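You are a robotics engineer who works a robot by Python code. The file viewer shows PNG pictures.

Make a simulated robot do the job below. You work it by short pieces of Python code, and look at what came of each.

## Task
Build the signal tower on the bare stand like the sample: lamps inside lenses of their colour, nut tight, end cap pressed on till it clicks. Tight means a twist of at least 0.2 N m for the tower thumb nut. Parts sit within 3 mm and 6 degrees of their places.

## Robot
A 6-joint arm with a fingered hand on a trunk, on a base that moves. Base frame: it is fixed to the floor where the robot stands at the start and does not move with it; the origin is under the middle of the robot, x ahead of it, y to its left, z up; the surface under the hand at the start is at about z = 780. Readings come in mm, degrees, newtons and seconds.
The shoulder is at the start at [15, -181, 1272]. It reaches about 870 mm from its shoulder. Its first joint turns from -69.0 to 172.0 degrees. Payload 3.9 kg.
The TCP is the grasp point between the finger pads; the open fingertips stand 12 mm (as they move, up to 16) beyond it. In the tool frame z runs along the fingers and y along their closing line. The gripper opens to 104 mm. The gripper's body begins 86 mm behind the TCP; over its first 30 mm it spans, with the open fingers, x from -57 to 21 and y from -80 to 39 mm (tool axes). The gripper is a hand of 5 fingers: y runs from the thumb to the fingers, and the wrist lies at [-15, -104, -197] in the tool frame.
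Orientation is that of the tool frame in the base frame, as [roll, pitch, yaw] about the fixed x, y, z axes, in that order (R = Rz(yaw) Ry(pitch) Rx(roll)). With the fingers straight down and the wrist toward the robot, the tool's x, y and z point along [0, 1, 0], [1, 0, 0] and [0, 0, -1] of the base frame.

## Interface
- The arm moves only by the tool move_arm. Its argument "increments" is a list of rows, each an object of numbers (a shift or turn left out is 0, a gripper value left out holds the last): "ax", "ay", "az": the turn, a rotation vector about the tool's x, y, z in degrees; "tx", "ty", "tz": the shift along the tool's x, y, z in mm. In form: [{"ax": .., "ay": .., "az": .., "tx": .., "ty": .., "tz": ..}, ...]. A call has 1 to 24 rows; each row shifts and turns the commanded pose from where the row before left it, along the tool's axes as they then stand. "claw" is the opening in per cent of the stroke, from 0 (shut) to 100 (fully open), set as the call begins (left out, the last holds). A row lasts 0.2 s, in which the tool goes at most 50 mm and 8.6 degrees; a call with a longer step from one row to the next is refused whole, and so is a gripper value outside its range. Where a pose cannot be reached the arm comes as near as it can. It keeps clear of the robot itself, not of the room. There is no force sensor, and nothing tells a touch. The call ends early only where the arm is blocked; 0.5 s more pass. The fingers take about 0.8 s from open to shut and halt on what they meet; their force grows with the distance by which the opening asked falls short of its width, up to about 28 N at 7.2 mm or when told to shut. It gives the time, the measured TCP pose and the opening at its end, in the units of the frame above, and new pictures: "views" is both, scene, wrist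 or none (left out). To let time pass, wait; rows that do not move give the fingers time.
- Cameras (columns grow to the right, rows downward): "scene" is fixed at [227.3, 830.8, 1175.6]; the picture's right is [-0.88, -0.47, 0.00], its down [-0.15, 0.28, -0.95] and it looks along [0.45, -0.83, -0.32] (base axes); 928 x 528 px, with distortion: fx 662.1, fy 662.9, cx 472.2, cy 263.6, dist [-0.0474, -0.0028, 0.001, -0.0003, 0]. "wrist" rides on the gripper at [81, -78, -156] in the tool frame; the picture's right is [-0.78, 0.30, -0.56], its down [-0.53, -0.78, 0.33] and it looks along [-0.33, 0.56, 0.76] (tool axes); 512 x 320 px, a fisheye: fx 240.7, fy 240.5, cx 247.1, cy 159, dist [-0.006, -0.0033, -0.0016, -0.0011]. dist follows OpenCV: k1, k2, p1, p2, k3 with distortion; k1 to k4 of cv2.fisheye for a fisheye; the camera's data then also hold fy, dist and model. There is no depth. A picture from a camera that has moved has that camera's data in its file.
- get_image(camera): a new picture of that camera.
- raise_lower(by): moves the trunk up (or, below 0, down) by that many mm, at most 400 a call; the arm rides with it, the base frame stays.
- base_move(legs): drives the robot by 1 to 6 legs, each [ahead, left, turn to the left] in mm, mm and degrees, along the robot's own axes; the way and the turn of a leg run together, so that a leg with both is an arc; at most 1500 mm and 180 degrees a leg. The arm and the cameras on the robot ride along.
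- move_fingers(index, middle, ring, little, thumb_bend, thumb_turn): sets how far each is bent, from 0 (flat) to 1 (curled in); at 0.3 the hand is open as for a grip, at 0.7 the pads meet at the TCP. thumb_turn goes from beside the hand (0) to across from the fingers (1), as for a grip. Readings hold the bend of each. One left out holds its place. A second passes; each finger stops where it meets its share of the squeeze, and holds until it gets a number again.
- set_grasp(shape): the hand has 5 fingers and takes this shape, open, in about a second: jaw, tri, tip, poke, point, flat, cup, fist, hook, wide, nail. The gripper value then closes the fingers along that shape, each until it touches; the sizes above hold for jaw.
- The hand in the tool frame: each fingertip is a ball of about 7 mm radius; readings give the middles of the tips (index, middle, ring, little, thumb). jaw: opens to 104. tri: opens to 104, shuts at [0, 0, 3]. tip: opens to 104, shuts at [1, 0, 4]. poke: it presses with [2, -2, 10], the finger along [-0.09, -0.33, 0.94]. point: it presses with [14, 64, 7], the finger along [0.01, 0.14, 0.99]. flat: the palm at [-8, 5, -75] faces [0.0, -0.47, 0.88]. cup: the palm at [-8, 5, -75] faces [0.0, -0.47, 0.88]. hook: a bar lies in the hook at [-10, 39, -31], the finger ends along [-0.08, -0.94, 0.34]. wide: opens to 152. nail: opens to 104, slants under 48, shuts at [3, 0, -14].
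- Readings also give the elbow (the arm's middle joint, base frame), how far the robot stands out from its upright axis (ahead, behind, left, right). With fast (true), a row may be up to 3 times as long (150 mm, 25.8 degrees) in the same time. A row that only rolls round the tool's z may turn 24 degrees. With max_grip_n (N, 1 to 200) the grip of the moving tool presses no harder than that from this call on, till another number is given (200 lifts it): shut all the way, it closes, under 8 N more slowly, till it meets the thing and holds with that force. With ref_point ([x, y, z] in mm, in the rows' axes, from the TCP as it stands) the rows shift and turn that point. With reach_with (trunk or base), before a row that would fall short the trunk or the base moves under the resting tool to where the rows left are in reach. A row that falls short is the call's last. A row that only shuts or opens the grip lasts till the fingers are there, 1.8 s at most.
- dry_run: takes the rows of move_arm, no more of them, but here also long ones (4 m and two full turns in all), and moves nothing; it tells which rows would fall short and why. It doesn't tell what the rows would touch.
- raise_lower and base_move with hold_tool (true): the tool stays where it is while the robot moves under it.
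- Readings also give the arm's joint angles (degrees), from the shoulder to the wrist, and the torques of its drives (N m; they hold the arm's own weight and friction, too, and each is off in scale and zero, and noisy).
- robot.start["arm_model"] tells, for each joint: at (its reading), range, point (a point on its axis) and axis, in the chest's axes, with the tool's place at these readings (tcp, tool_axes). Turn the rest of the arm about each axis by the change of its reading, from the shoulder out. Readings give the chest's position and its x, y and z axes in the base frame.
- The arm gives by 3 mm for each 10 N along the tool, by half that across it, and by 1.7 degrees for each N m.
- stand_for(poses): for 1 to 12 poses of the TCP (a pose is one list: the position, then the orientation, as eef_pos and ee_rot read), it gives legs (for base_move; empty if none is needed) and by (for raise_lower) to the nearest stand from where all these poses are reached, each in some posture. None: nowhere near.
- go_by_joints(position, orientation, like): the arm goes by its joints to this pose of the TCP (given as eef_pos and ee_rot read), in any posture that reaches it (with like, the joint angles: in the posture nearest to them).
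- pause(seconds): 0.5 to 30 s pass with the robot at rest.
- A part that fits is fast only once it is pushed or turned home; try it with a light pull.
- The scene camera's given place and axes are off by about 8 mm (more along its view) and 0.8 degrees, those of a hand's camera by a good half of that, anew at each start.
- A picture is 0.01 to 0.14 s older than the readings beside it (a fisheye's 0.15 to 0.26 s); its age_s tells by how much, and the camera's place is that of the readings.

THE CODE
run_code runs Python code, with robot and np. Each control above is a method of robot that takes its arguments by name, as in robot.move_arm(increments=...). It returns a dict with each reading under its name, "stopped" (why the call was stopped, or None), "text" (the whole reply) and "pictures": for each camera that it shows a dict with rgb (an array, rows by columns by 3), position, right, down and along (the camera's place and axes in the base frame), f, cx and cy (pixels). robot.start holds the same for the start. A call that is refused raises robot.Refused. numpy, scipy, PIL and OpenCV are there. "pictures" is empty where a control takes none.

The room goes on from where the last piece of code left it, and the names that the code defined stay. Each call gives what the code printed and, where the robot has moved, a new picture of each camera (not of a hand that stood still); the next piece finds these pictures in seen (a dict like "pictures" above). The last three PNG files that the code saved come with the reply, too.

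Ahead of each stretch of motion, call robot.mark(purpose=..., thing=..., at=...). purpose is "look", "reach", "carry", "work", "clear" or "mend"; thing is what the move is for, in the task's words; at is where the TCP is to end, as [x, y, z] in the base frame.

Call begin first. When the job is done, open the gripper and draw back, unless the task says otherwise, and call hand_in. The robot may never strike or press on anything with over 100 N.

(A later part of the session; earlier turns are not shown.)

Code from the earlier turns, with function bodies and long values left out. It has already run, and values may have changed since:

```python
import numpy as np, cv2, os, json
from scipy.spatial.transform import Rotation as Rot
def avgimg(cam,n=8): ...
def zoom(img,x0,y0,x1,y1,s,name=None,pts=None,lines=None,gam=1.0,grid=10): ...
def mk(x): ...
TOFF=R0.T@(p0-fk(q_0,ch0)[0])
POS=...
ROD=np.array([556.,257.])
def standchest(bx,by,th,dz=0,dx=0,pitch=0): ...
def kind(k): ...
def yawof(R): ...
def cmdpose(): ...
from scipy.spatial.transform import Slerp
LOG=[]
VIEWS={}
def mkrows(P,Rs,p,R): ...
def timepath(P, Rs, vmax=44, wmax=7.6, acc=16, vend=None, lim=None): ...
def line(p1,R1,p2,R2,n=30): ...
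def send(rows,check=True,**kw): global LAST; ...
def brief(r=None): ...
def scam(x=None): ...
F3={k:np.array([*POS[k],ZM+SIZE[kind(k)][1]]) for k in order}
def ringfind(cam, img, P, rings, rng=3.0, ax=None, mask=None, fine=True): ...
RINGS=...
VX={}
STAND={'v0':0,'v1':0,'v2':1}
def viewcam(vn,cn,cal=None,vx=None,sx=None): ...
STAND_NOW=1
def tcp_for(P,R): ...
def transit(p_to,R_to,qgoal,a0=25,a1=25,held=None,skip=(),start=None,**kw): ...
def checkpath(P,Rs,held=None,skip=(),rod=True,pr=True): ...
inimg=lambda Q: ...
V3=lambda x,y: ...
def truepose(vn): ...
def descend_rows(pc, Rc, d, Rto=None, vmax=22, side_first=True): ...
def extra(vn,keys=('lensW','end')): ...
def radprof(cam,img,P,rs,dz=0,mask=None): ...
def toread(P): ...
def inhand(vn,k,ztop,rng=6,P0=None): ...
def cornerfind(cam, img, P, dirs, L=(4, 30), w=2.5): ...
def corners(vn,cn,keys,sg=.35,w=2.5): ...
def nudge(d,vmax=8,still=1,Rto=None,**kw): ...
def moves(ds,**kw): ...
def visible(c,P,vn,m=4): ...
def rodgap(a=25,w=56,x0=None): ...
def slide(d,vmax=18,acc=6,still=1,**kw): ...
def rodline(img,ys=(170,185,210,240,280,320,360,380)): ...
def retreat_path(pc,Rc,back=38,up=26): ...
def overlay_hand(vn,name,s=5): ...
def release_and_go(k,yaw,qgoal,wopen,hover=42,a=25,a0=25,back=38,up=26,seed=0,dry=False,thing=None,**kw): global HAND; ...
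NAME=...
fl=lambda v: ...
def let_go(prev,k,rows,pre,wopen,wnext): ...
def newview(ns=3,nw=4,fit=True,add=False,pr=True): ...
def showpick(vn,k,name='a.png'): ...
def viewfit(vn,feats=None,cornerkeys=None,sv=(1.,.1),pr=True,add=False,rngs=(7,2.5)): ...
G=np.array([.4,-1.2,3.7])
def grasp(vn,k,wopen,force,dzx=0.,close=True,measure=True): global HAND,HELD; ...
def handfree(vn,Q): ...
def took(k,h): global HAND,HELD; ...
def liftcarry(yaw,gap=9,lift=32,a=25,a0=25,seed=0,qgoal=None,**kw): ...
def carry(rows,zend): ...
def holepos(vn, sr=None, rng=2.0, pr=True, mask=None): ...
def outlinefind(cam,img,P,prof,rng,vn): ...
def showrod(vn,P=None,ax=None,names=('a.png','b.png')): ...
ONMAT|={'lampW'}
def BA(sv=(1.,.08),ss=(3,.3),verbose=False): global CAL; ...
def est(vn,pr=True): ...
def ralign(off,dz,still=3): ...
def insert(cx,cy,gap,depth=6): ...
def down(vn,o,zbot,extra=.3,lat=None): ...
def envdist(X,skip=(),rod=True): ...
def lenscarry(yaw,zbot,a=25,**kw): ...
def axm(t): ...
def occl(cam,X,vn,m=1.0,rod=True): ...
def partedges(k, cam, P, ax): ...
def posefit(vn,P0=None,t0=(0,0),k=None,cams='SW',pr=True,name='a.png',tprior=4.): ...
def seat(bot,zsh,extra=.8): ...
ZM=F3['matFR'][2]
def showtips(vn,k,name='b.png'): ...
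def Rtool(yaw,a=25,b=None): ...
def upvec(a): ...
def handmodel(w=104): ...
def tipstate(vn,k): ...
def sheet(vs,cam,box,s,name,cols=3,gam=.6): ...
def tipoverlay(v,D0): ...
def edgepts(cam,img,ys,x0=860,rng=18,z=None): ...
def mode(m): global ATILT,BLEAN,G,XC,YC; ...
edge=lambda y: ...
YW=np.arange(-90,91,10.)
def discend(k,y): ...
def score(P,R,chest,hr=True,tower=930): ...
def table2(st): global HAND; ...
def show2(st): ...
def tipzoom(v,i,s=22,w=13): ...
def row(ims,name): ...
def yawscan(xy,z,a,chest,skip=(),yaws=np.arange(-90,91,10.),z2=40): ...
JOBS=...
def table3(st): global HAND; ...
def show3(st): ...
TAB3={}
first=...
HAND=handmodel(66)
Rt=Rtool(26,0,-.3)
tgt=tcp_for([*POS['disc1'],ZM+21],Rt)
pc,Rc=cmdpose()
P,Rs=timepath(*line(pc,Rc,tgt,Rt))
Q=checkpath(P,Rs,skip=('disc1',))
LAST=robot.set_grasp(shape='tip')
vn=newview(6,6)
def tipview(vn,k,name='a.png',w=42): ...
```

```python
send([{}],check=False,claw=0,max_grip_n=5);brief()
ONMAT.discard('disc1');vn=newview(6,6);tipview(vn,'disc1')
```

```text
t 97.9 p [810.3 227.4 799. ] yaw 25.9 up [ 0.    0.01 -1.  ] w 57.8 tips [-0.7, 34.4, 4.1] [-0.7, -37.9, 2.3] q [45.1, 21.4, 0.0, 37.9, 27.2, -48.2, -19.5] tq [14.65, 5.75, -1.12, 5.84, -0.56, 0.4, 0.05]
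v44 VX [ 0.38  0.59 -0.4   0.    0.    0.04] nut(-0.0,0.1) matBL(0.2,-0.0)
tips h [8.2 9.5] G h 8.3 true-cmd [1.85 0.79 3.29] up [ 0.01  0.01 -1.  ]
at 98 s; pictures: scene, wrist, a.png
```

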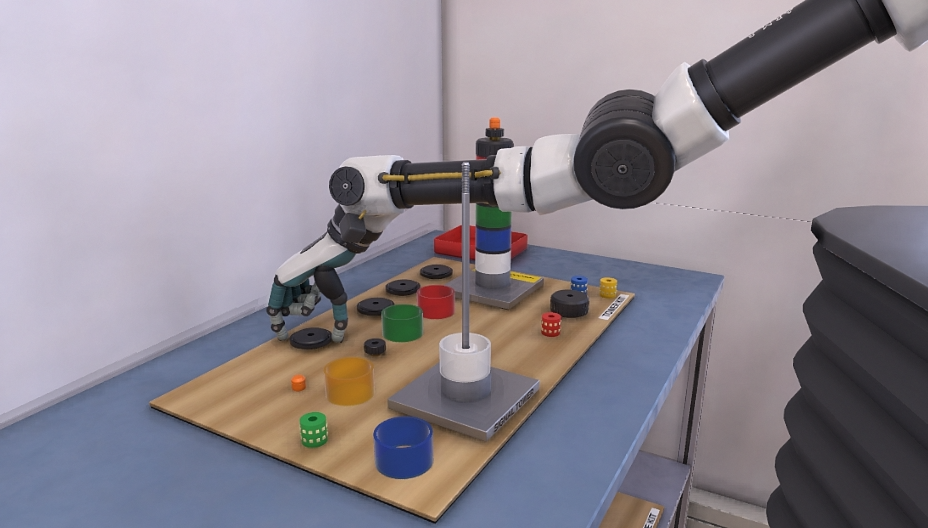

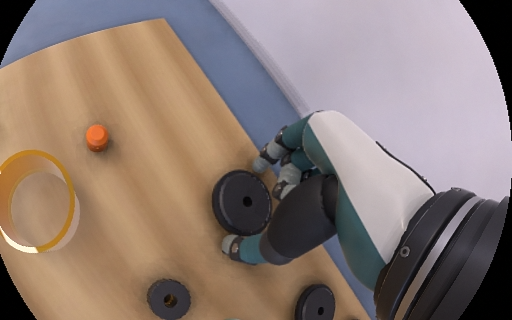

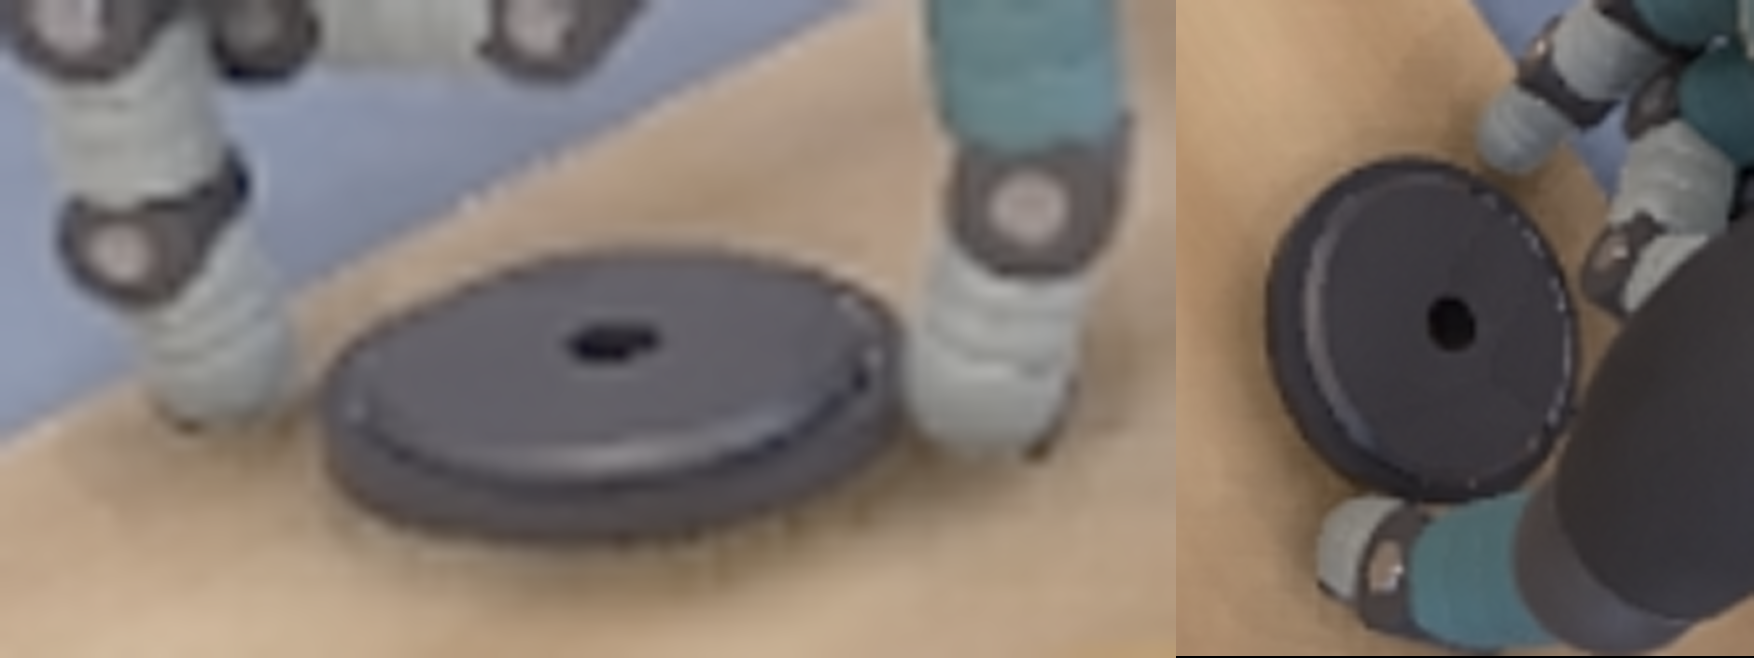

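```python
LAST=robot.pause(seconds=1.0);LOG.append(LAST);brief()
vn=newview(6,6);tipview(vn,'disc1')
```

```text
t 98.9 p [810.3 227.1 798.9] yaw 25.9 up [ 0.    0.01 -1.  ] w 51.0 tips [-0.4, 31.3, 4.1] [-0.4, -36.6, 2.7] q [45.1, 21.4, 0.0, 37.9, 27.1, -48.2, -19.5] tq [14.89, 5.18, -0.96, 5.81, -0.47, 0.46, 0.1]
v45 VX [ 0.28  0.33 -0.33 -0.    0.    0.03] nut(-0.0,0.0) matBL(0.2,-0.0)
tips h [8.1 9.1] G h 8.3 true-cmd [ 1.44 -0.09  3.03] up [ 0.01  0.01 -1.  ]
at 99 s; pictures: scene, wrist, a.png
```

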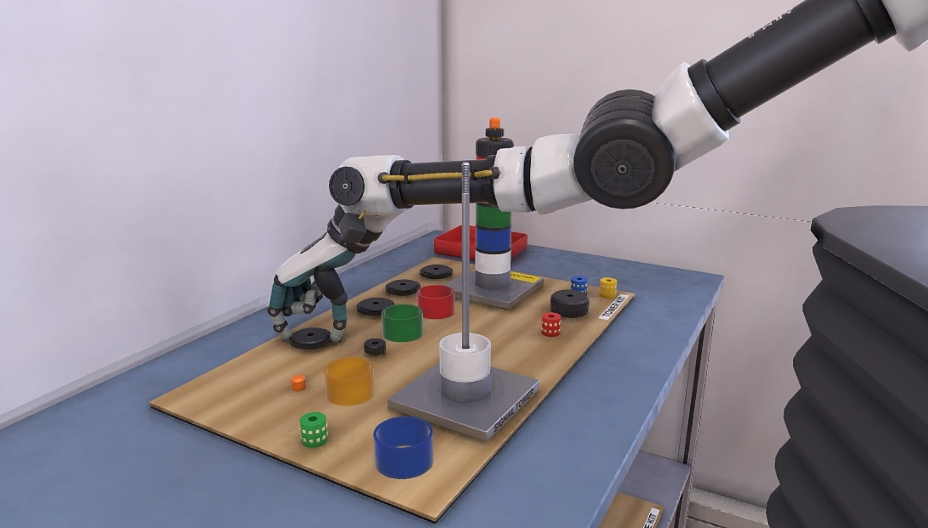

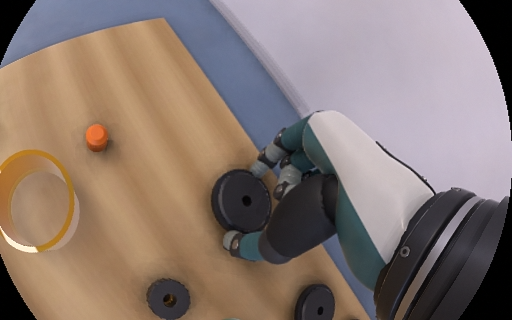

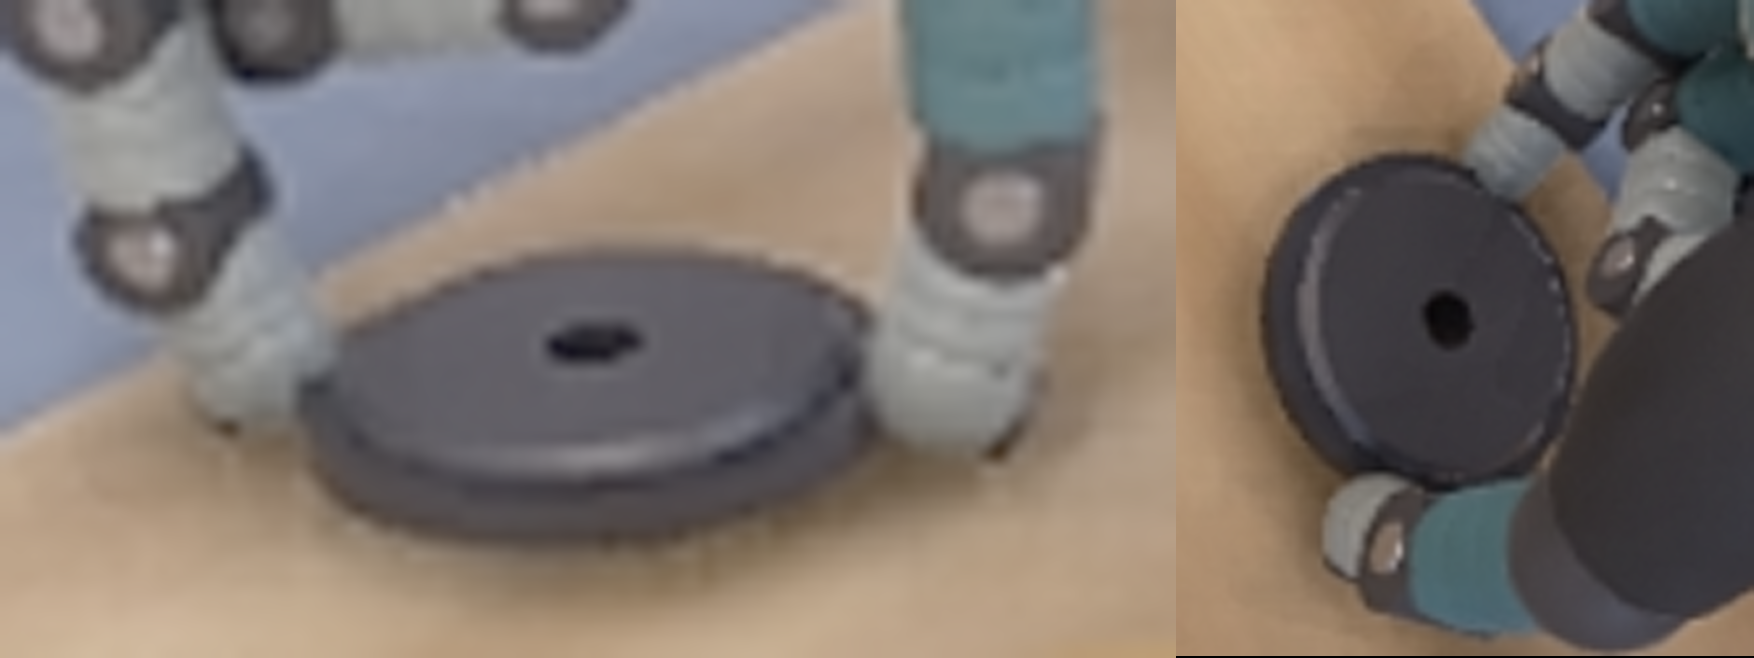

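```python
c=viewcam(vn,'W');p,R=truepose(vn);uv0,sc=ringfind(c,VIEWS[vn]['W']['fl'],F3['disc1'],RINGS['disc'],5);D=c.atz(uv0,799.4);HELD={'k':'disc1','top':R.T@(D-p),'h':12,'uv':uv0};print(D,HELD)
robot.mark(purpose='carry',thing='spacer disc',at=fl([*POS['disc2'],ZM+24]))
cm=moves([[0,0,5],[0,0,8],[0,0,8],[0,0,4],[0,0,0],[0,0,0]]);brief()
vn=newview(6,6);tipview(vn,'disc1');c=viewcam(vn,'W');p,R=truepose(vn);print(ringfind(c,VIEWS[vn]['W']['fl'],p+R@HELD['top'],RINGS['disc'],6),uv0)
```

```text
[807.31 227.24 799.4 ] {'k': 'disc1', 'top': array([ 1.66, -2.72, -0.08]), 'h': 12, 'uv': array([246.43, 200.48])}
t 100.3 p [808.2 226.2 820.4] yaw 25.9 up [ 0.01  0.01 -1.  ] w 51.0 tips [-0.4, 31.3, 4.1] [-1.1, -34.9, 3.0] q [42.5, 22.3, 0.0, 45.9, 26.4, -53.2, -16.2] tq [17.71, 5.81, -1.43, 6.92, -0.65, 0.64, -0.02]
v46 VX [-1.35  0.94  1.55 -0.03  0.03  0.  ] lensY(0.2,0.0) disc2(-0.1,-0.2) nut(-0.1,0.2) matBL(0.2,-0.2)
tips h [29.6 30.4] G h 29.9 true-cmd [ 0.44 -0.2  -0.48] up [ 0.    0.01 -1.  ]
(array([247.07, 199.88]), np.float64(11.185591416487036)) [246.43 200.48]
at 100 s; pictures: scene, wrist, a.png
```

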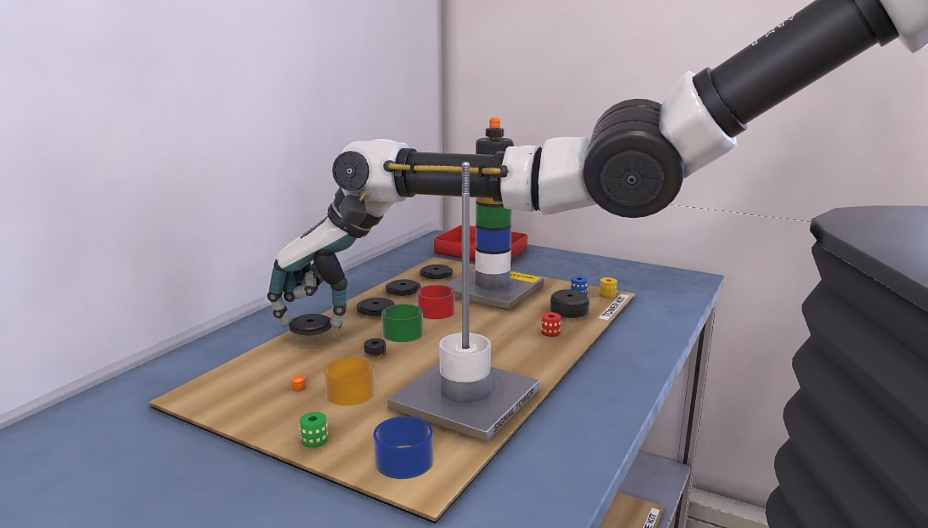

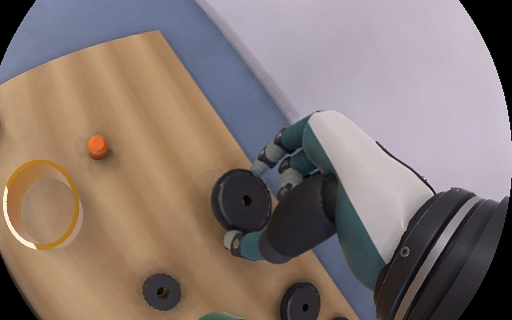

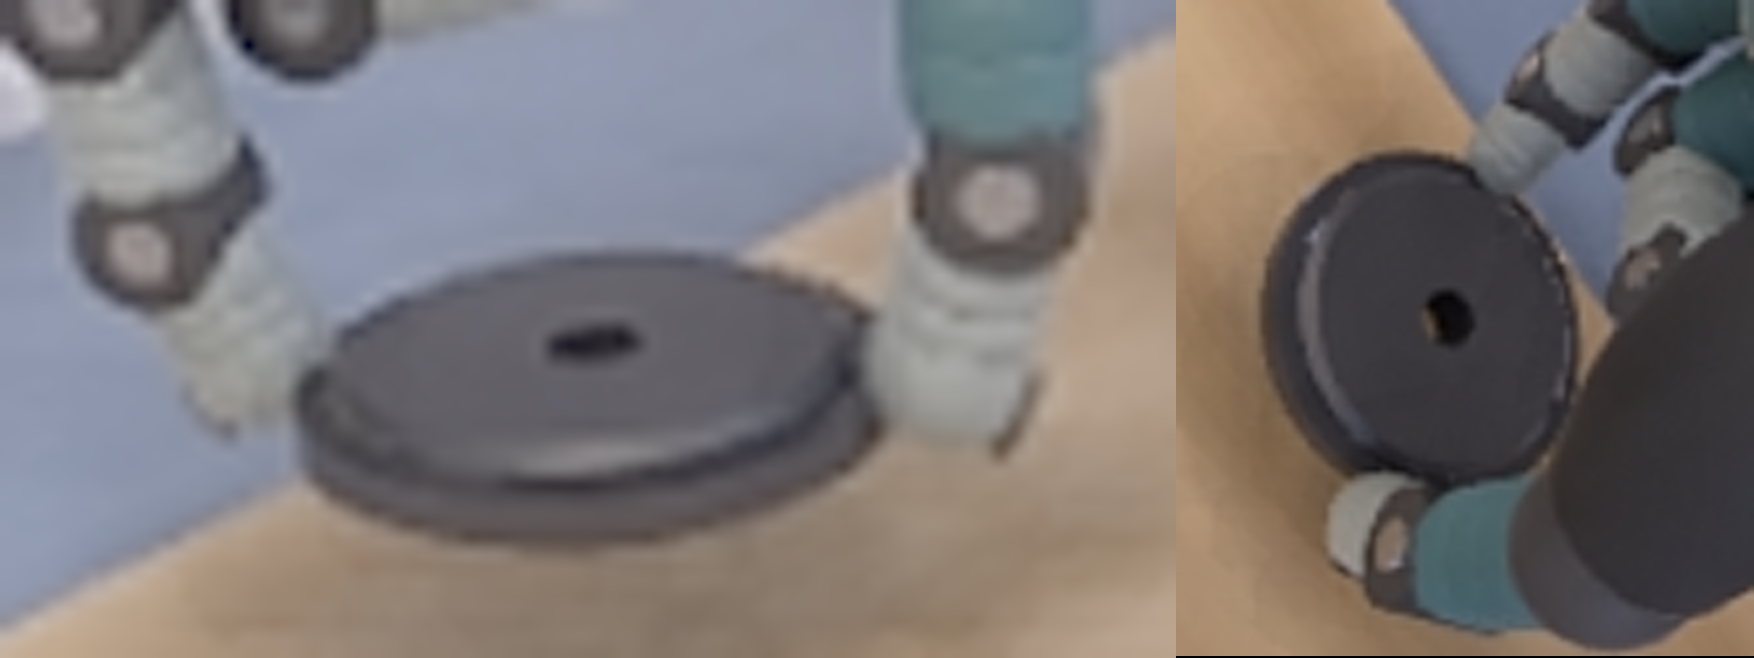

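```python
def spline(pts,n=60,k=None):
    from scipy.interpolate import make_interp_spline
    pts=np.array(pts,float);s=np.r_[0,np.cumsum(np.linalg.norm(np.diff(pts,axis=0),axis=1)**.5)];return make_interp_spline(s/s[-1],pts,k=k or min(2,len(pts)-1))(np.linspace(0,1,n))
sm=lambda u:np.clip(u,0,1)**2*(3-2*np.clip(u,0,1))
pc,Rc=cmdpose();Rt=Rtool(-38,0,-.3);HAND=handmodel(52)
tgt=np.array([*POS['disc2'],ZM+24-1.5])-Rt@HELD['top'];t=np.linspace(0,1,80)
P=pc+np.outer(sm(t/.85),[*(tgt-pc)[:2],0])+np.outer(sm((t-.68)/.32),[0,0,(tgt-pc)[2]]);Rs=Slerp([0,1],Rot.from_matrix([Rc,Rt]))(sm(t/.82)).as_matrix()
lim=np.where(t>.78,6,99.);P,Rs=timepath(P,Rs,vmax=38,wmax=7.6,acc=12,lim=lim);checkpath(P,Rs,skip=('disc1','disc2'));print(np.c_[P,yawof(Rs)].round(1))
send(mkrows(P,Rs,pc,Rc)+[{},{}]);brief()
ONMAT.discard('disc2');vn=newview(6,6);ONMAT.add('disc2');tipview(vn,'disc1');c=viewcam(vn,'W');p,R=truepose(vn);uv,_=ringfind(c,VIEWS[vn]['W']['fl'],p+R@HELD['top'],RINGS['disc'],6);print(uv,p+R@HELD['top'],c.atz(uv,ZM+23.8),F3['disc2'])
```

```text
rows 13 ikerr 0.2 {'arm': 27, 'hand': 11, 'own': 146, 'sv': 52, 'jm': 37, 'L': 139, 'turn': 62} max dq [2. 0. 0. 3. 5. 1. 9.]
[[808.2 223.  821.3  24.1]
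 [807.6 215.  821.3  20.1]
 [806.8 202.6 821.3  13.8]
 [805.9 188.1 821.3   6.6]
 [804.9 173.5 821.3  -0.7]
 [804.  158.7 821.3  -7.9]
 [803.  143.8 821.3 -15.2]
 [802.  128.7 821.3 -22.4]
 [801.  113.6 821.3 -29.4]
 [800.3 102.1 821.1 -34.5]
 [799.8  95.  819.2 -37.3]
 [799.6  91.5 815.3 -38. ]
 [799.6  91.5 809.7 -38. ]]
t 103.4 p [800.4  91.2 810.5] yaw -37.8 up [ 0.  0. -1.] w 51.1 tips [-0.4, 31.3, 4.1] [-1.1, -34.9, 3.0] q [39.3, 23.7, 0.0, 40.0, -13.2, -58.4, 59.6] tq [15.33, 6.96, -0.8, 5.92, -1.0, 0.36, 0.04]
v47 VX [ 0.03 -0.39  0.38 -0.02  0.    0.01] lensR(-0.0,0.0)
tips h [19.2 20. ] G h 19.5 true-cmd [ 0.72 -0.41  1.06] up [ 0.  0. -1.]
[246.62 199.83] [799.47  94.25 810.54] [799.9  94.3 811.1] [798.55  94.73 799.52]
at 103 s; pictures: scene, wrist, a.png
```

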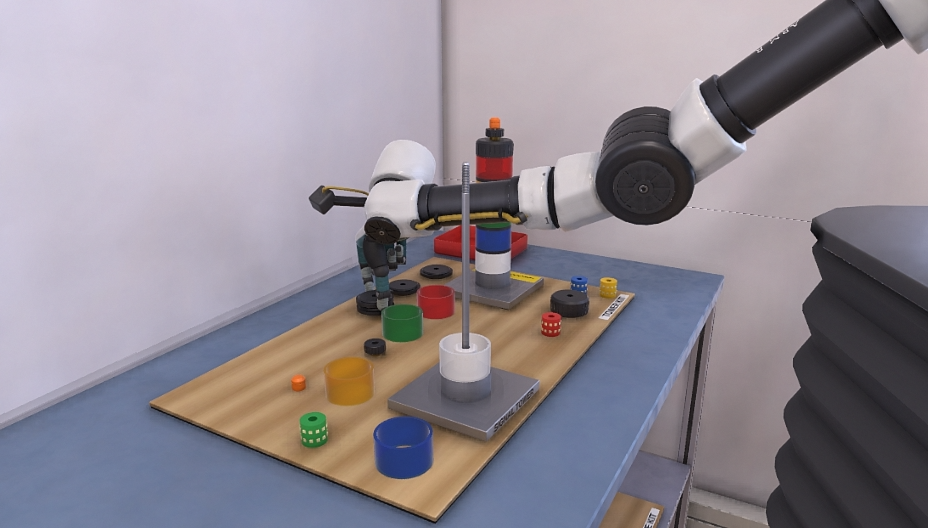

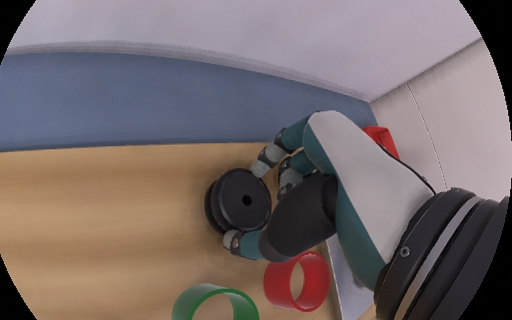

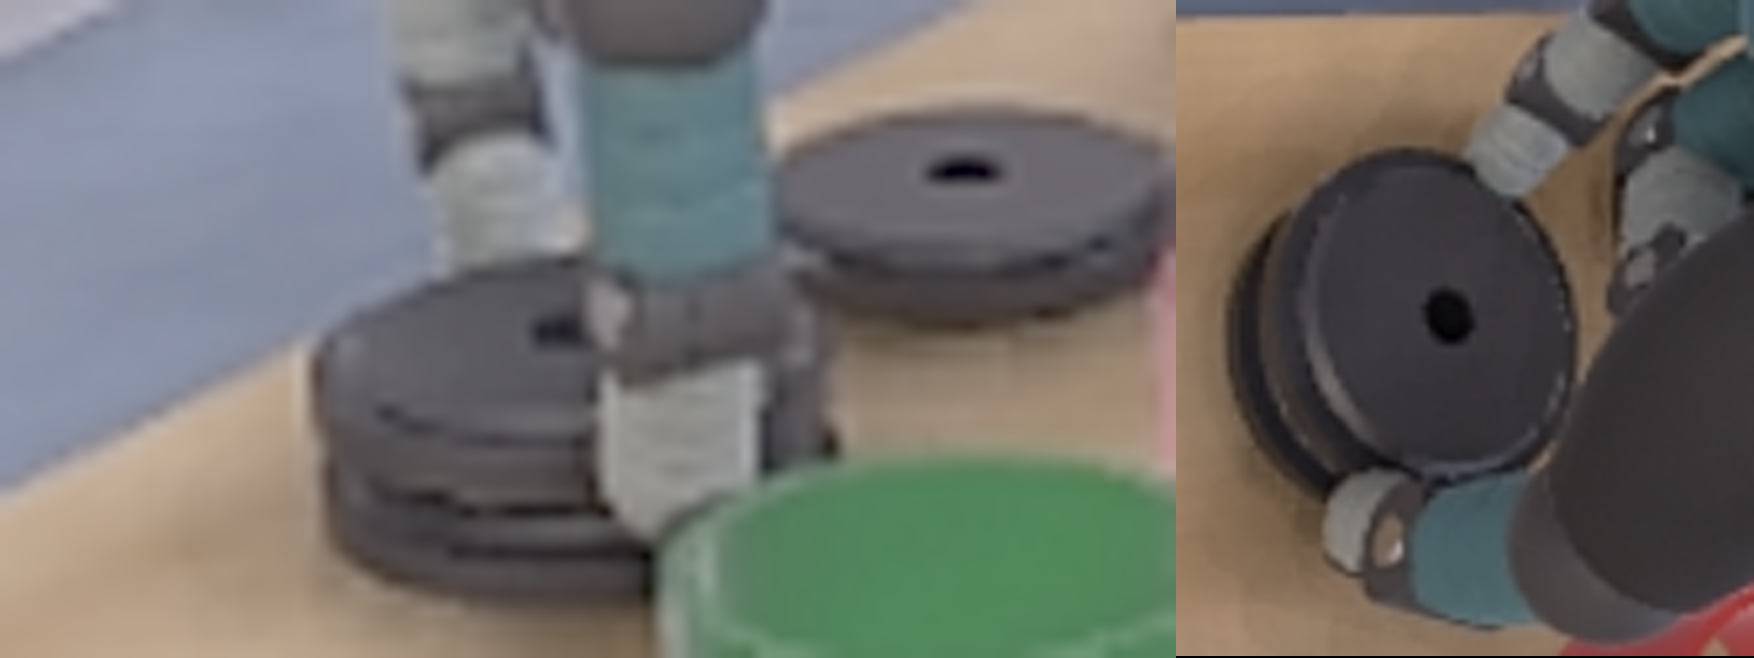

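```python
F3['disc1']=np.array([799.7,94.3,810.9]);ONMAT.add('disc1');POS['disc1']=tuple(toread(F3['disc1'])[:2]);HELD=None;HAND=handmodel(66)
pt,Rt_=truepose(vn);pc,Rc=cmdpose();Rt=Rtool(-40,25,-.6)
g0=pc+Rc@G;g1=np.array([799.7,94.3,804.7])-[.5,-.3,.6];t=np.linspace(0,1,40)
Rs=Slerp([0,1],Rot.from_matrix([Rc,Rt]))(t).as_matrix();P=g0+np.outer(t,g1-g0)-Rs@G;P,Rs=timepath(P,Rs,wmax=7);checkpath(P,Rs,skip=('disc1','disc2'))
robot.mark(purpose='reach',thing='spacer disc',at=fl(P[-1]))
send([{}],check=False,claw=66/1.04,max_grip_n=9);send(mkrows(P,Rs,pc,Rc)+[{},{}]);brief()
ONMAT.discard('disc2');ONMAT.discard('disc1');vn=newview(6,6);ONMAT.add('disc2');tipview(vn,'disc1')
c=viewcam(vn,'W');p,R=truepose(vn);uv,_=ringfind(c,VIEWS[vn]['W']['fl'],F3['disc1'],RINGS['disc'],5);D=c.atz(uv,810.9);print('disc',D,'G-disc',p+R@G-D,'tool',R.T@(D-p))
```

```text
rows 6 ikerr 0.2 {'arm': 51, 'hand': 9, 'own': 146, 'sv': 56, 'jm': 39, 'L': 2, 'turn': 2} max dq [5. 2. 0. 6. 5. 4. 4.]
t 106.5 p [799.4  92.8 807.8] yaw -39.9 up [ 0.42  0.01 -0.91] w 68.1 tips [-0.2, 40.5, 3.9] [0.0, -40.6, 3.1] q [22.4, 30.0, 0.0, 59.1, 4.1, -45.3, 72.5] tq [12.26, 11.31, -0.81, 6.07, -0.96, 0.67, -0.05]
v48 VX [-0.18 -0.18  0.19 -0.02  0.   -0.01] matBR(-0.1,0.0)
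tips h [17.9 18. ] G h 18.0 true-cmd [ 1.76 -0.03  0.92] up [ 0.42  0.01 -0.91]
disc [800.85  94.04 810.9 ] G-disc [-0.13  0.24 -5.65] tool [ 2.67 -0.9  -1.47]
at 107 s; pictures: scene, wrist, a.png
```

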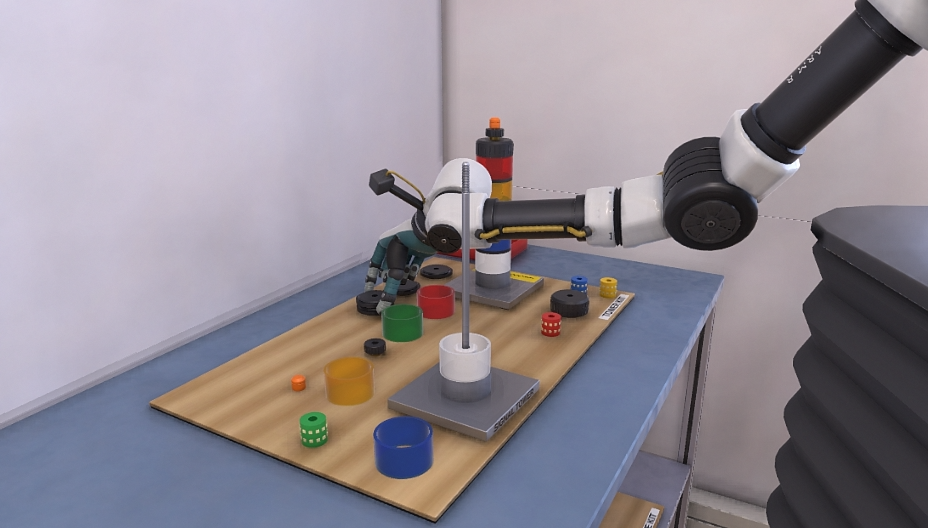

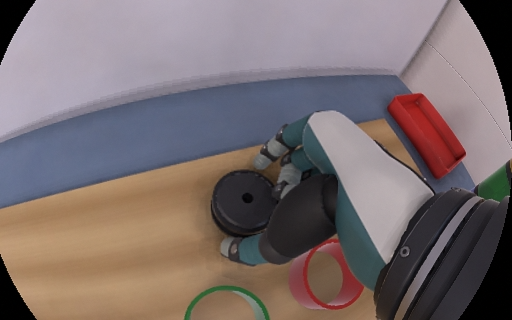

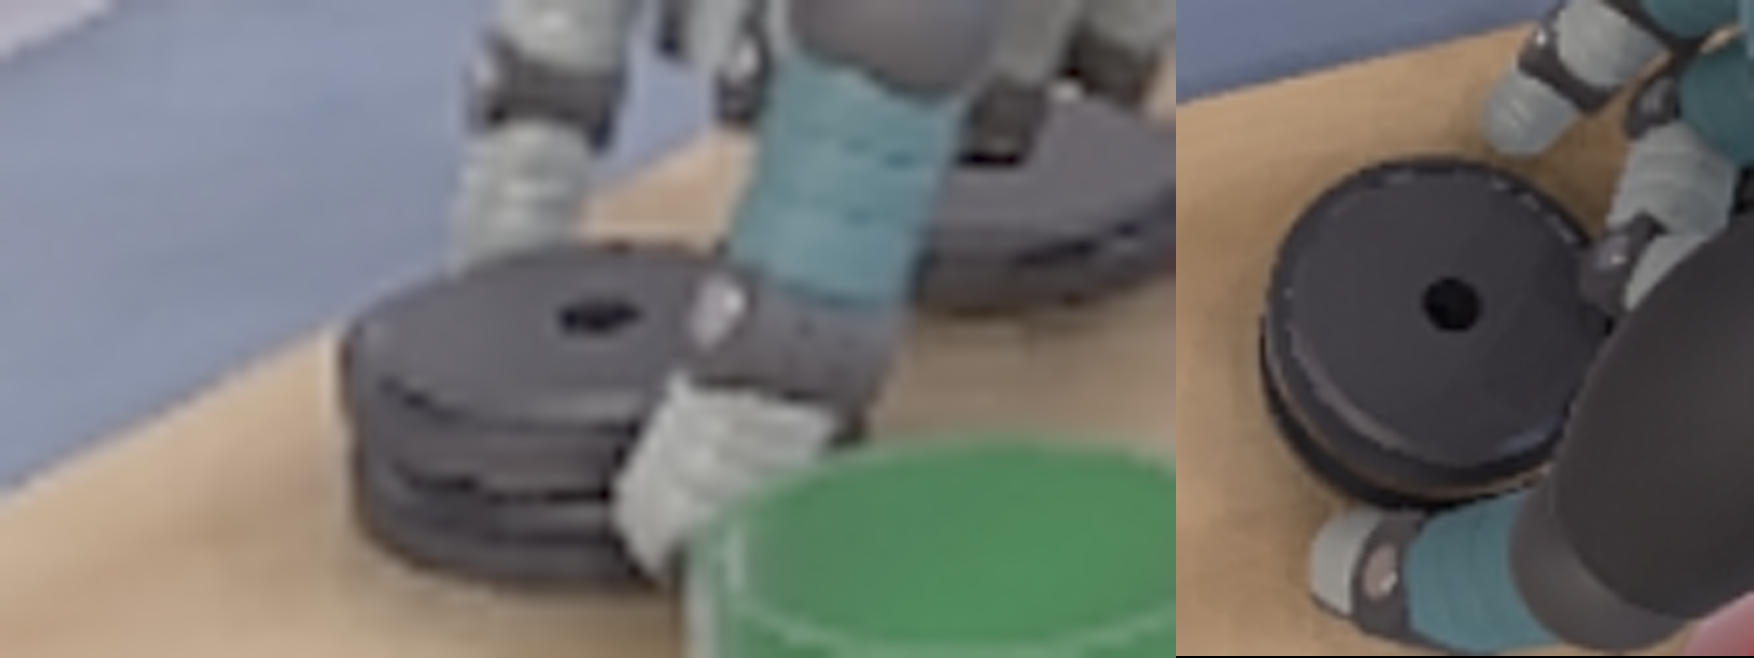

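```python
F3['disc1']=D.copy()
send([{}],check=False,claw=0,max_grip_n=8);brief()
ONMAT.discard('disc2');vn=took('disc1',11.8);ONMAT.add('disc2');tipview(vn,'disc1','b.png')
```

```text
t 108.1 p [799.3  92.4 807.4] yaw -39.9 up [ 0.42  0.01 -0.91] w 50.2 tips [-0.5, 29.1, 3.1] [-0.2, -36.1, 2.8] q [22.4, 30.0, 0.0, 59.0, 4.0, -45.2, 72.4] tq [12.47, 10.05, -0.77, 6.76, -1.07, 0.61, 0.05]
v49 VX [-0.23  0.06 -0.24  0.02  0.01 -0.01] matBR(0.0,-0.1)
held {'k': 'disc1', 'top': array([ 2.67, -4.05, -2.43]), 'h': 11.8, 'uv': array([246.55, 200.72]), 'vn': 'v49'} moved by [-2.84  1.62  0.  ] pinch over mat 17.10574866561592
tips h [17.5 17.4] G h 17.1 true-cmd [ 0.81 -0.21  0.34] up [ 0.42  0.01 -0.91]
at 108 s; pictures: scene, wrist, a.png, b.png
```

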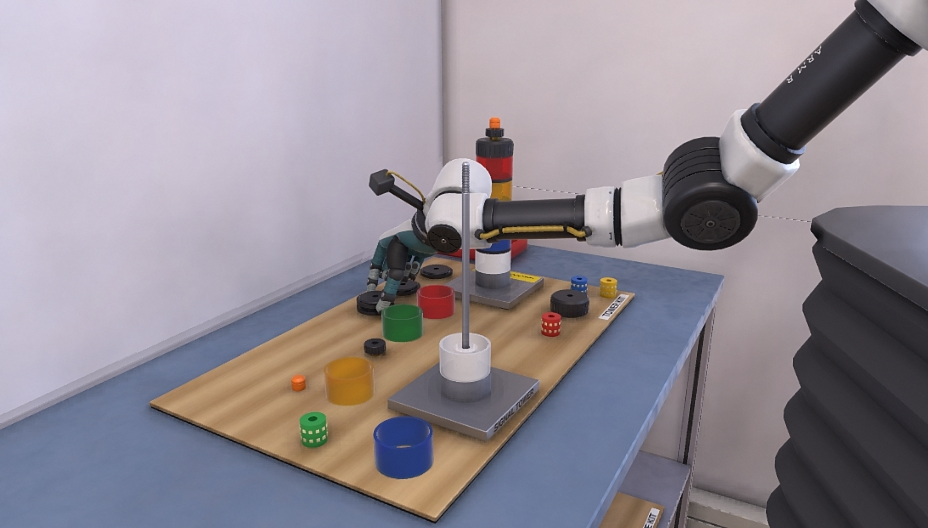

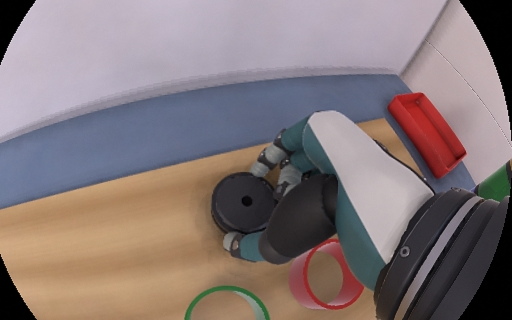

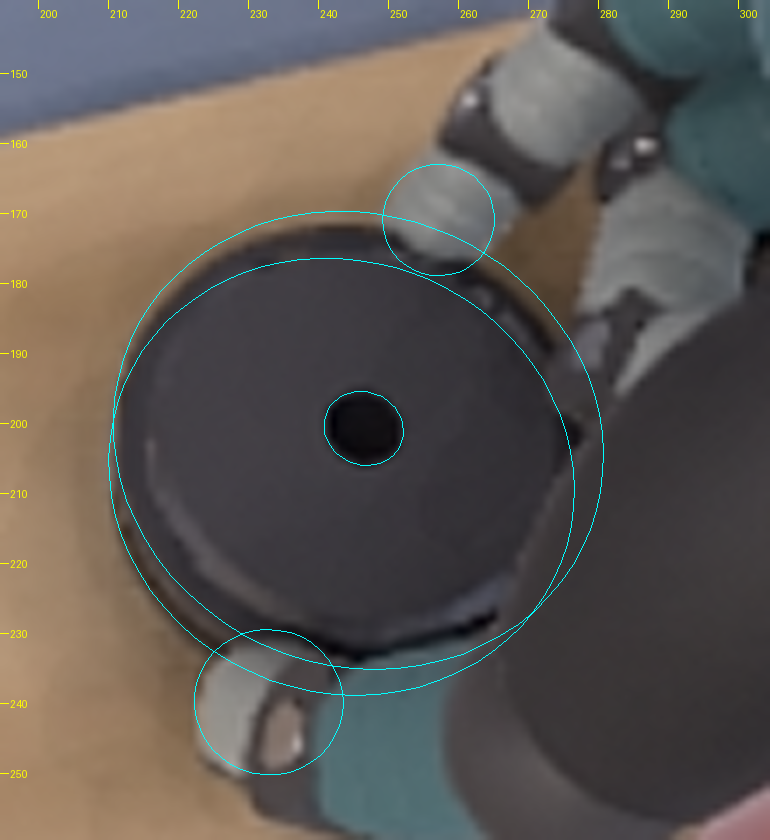

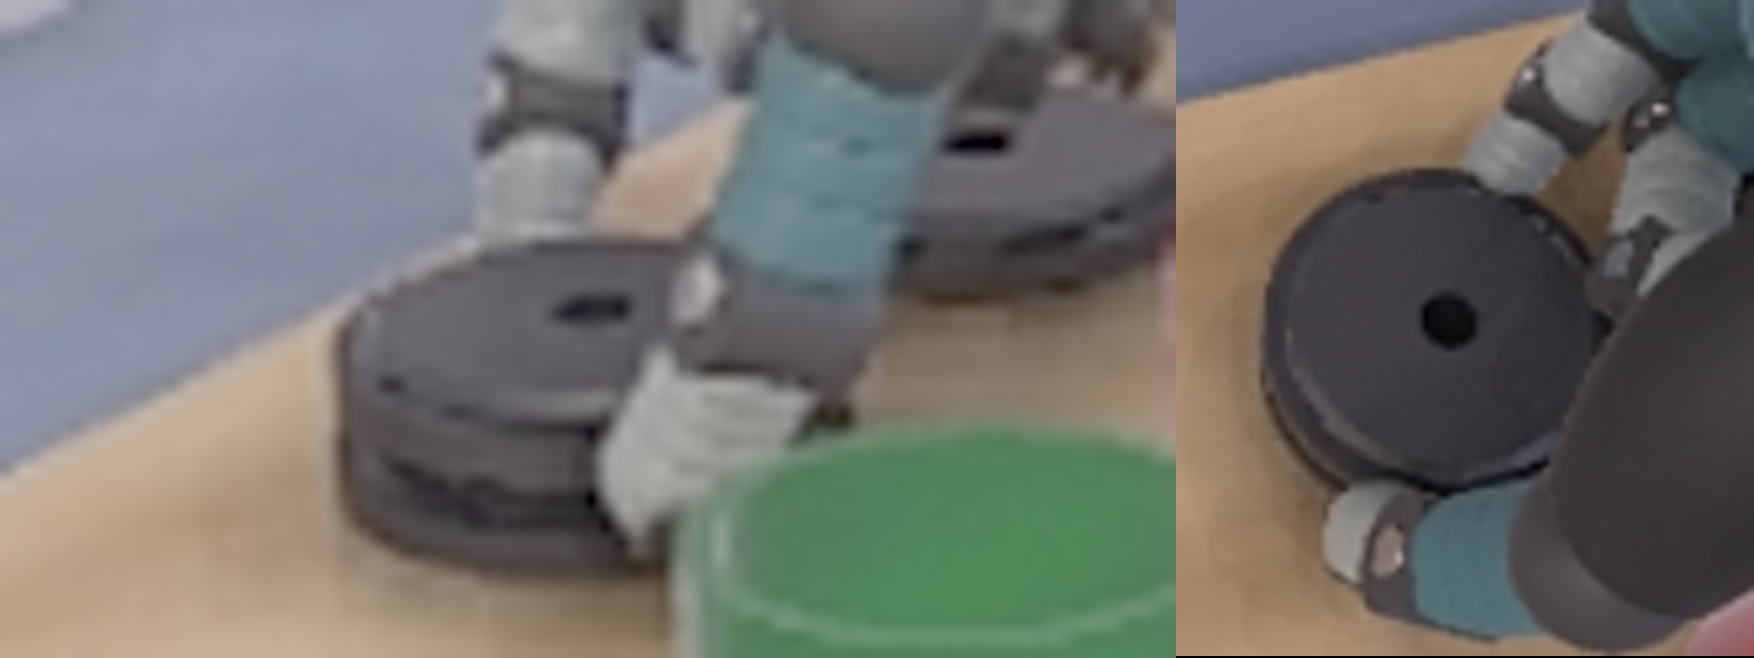

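```python
BLEAN=-.6
rows,p_to=liftcarry(68,gap=8)
t=robot.dry_run(increments=rows[:24])['text'];assert t.startswith('every row'),t
robot.mark(purpose='carry',thing=NAME['disc1'],at=fl([*ROD,864]))
def heldok(tol=2.5):
    im=avgimg('wrist',2);VIEWS['tmp']={'r':LAST,'W':im,'S':None};STAND['tmp']=STAND_NOW;VX['tmp']=np.zeros(6);c=viewcam('tmp','W');p,R=truepose('tmp')
    uv,sc=ringfind(c,im['fl'],p+R@HELD['top'],RINGS[kind(HELD['k'])],5);print('in hand',uv-HELD['uv'],sc,LAST['grip_width']);return np.abs(uv-HELD['uv']).max()<tol
send(rows[:3],check=False)
if heldok():
    send(rows[3:],check=False);brief();vn=newview(6,6);heldok();Q=est(vn);print('OFFSET',(Q-F3['rodtop'])[:2],'gap',Q[2]-F3['rodtop'][2]-HELD['h']);x,bot=posefit(vn,name='b.png');showrod(vn,Q)
```

```text
transit {'arm': 75, 'hand': 5, 'own': 151, 'sv': 45, 'jm': 27, 'L': 413, 'turn': 108} 12124
rows 18 ikerr 0.1 {'arm': 76, 'hand': 5, 'own': 147, 'sv': 45, 'jm': 27, 'L': 433, 'turn': 108} max dq [2. 3. 0. 7. 8. 4. 6.]
rows 13 ikerr 0.0 {'arm': 76, 'hand': 17, 'own': 161, 'sv': 45, 'jm': 30, 'L': 344, 'turn': 89} max dq [2. 3. 0. 6. 8. 4. 6.]
[[799.0, 92.0, 818.0, -40.0], [793.0, 103.0, 854.0, -35.0], [771.0, 132.0, 898.0, -20.0], [744.0, 163.0, 943.0, -5.0], [714.0, 192.0, 988.0, 10.0], [678.0, 218.0, 1032.0, 25.0], [636.0, 239.0, 1069.0, 40.0], [592.0, 254.0, 1087.0, 55.0], [562.0, 260.0, 1076.0, 66.0]]
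in hand [-0.05 -0.25] 9.935657867959359 50.1
t 113.6 p [ 556.5  259.8 1071.4] yaw 68.1 up [ 0.42  0.01 -0.91] w 49.6 tips [-0.5, 29.1, 3.1] [1.2, -35.8, 3.3] q [22.4, 59.3, 0.0, 112.3, 99.3, -87.8, -1.1] tq [10.9, 10.92, -0.95, 2.94, -0.21, 0.49, 0.02]
v50 VX [-0.92 -0.58 -0.47 -0.05  0.08  0.01] nut(0.2,0.0) stc1(-0.1,0.1) stc3(-0.0,-0.2) stc4(0.1,-0.4) matFL(-0.1,0.0)
in hand [-1.2  -5.35] 7.948485947736915 49.6
v50 hole-rod [ 0.02  2.26 20.6 ] gap 8.8 res [array([-0.81, -0.32]), array([-0.92,  0.56])] wrist only [ 1.09  3.35 19.23] uv [465.07 141.97] [247.41 196.32] tool [ 4.24 -1.56 -3.19]
OFFSET [0.16 2.56] gap 8.115954952434958
v50 top-rod [-0.11  0.31] z 1074.2 bottom-rod [-0.15  0.18] z 1062.4 tilt [-0.6   0.21] tool [ 3.16 -3.43 -2.34] score 22.53
at 114 s; pictures: scene, wrist, b.png, a.png
```

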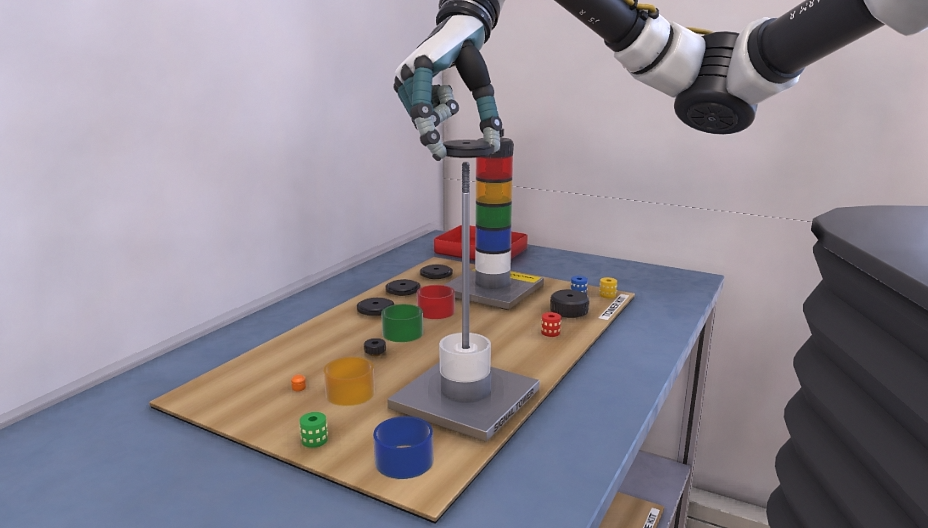

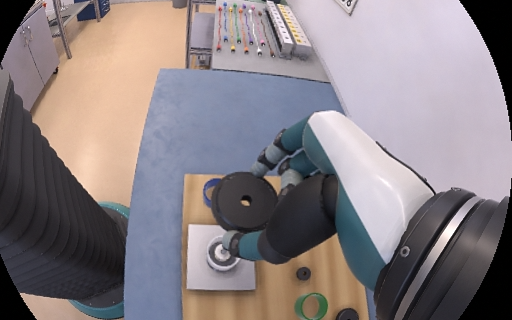

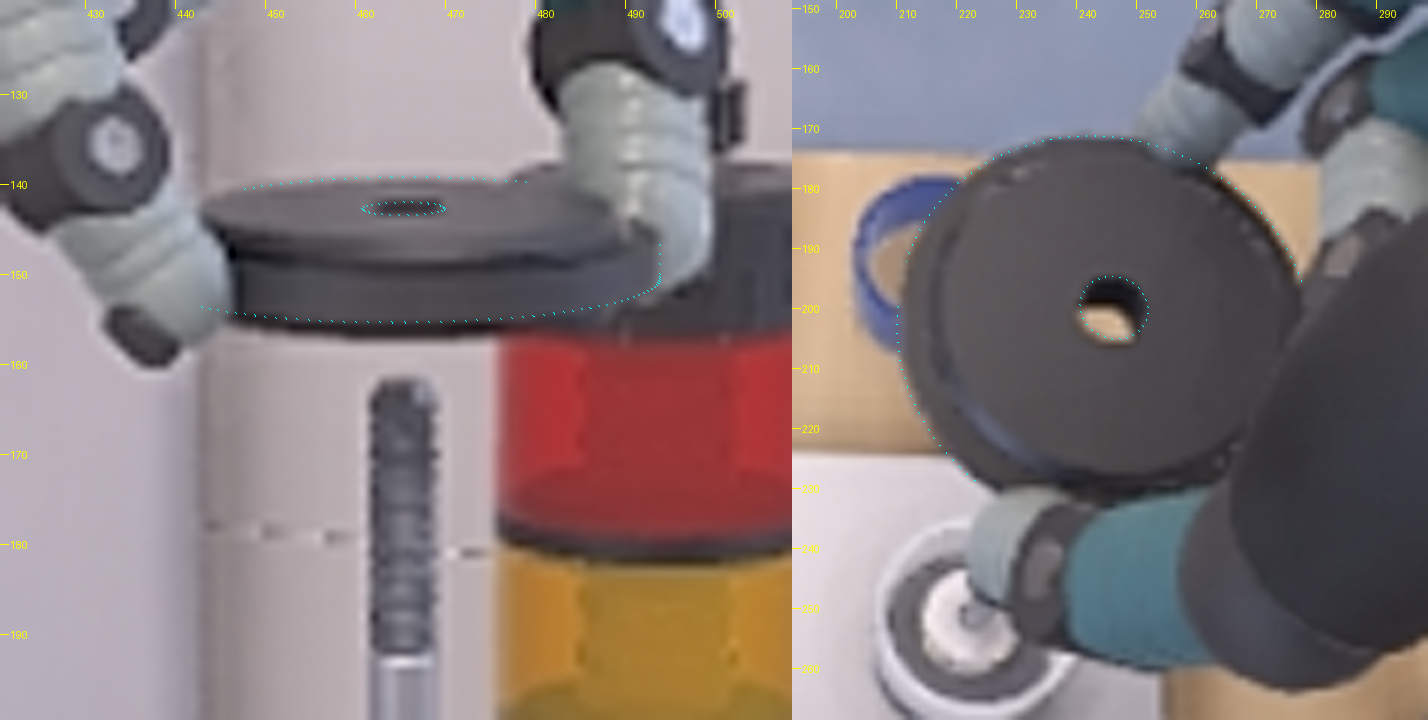

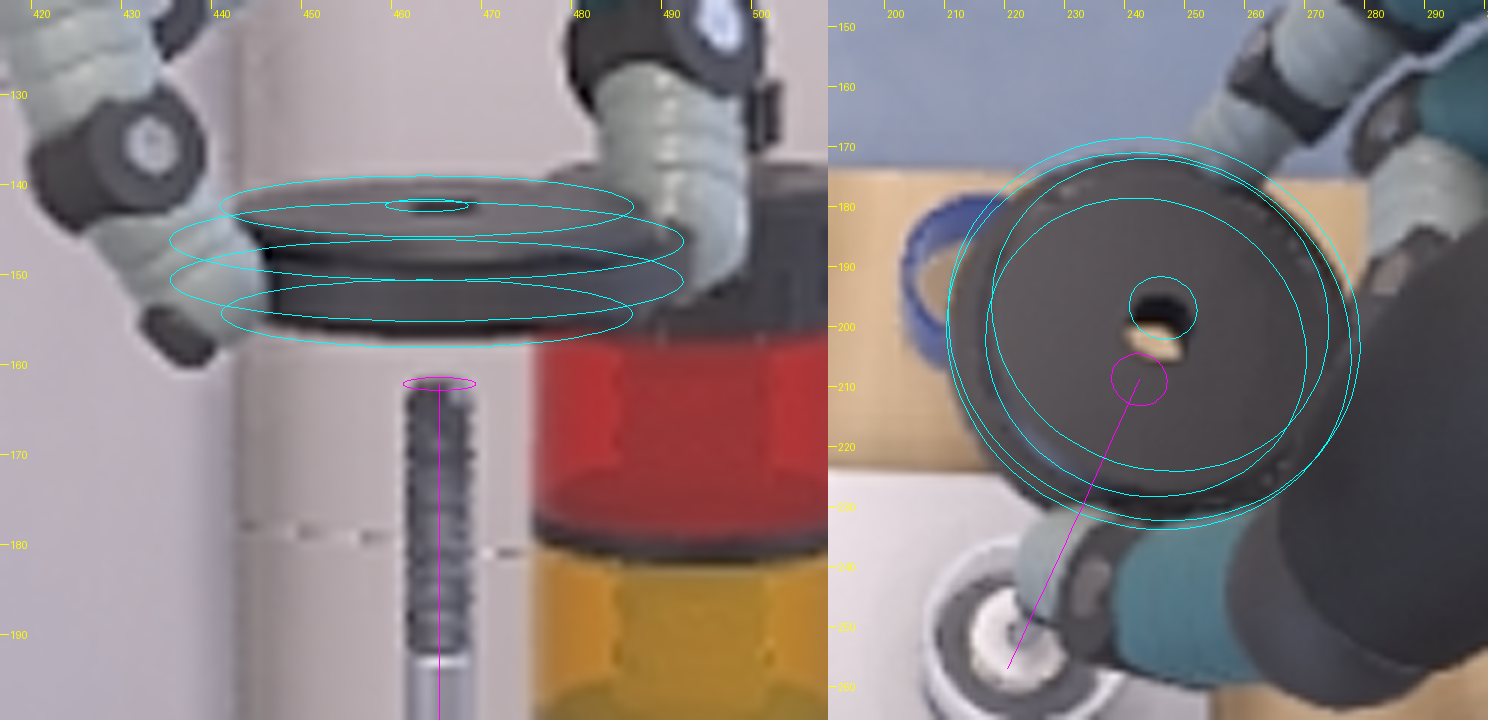

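```python
est_old=est
def est(vn,pr=True):
    x,bot=posefit(vn,name='b.png');p,R=truepose(vn);HELD['top']=R.T@(x[:3]-p);HELD['x']=x;return np.array([*(x[:2]*.3+bot[:2]*.7),x[2]])
p,R=truepose(vn);HELD['top']=R.T@(x[:3]-p)
vn,o=ralign([-.1,.3],-5.5)
```

```text
v51 VX [-0.2  -0.6  -0.23 -0.06  0.01  0.05] nut(-0.0,0.3) stc1(0.1,0.0) stc3(-0.1,-0.4) stc4(0.1,-0.3) matFL(0.1,-0.1)
v51 top-rod [0.96 1.76] z 1067.8 bottom-rod [1.23 1.42] z 1056.0 tilt [-1.69 -1.29] tool [ 2.65 -2.19 -0.14] score 23.73
OFFSET [1.15 1.52] gap 1.1 cmd-true [-2.41 -0.68 -0.86]
at 115 s; pictures: scene, wrist, b.png, a.png
```

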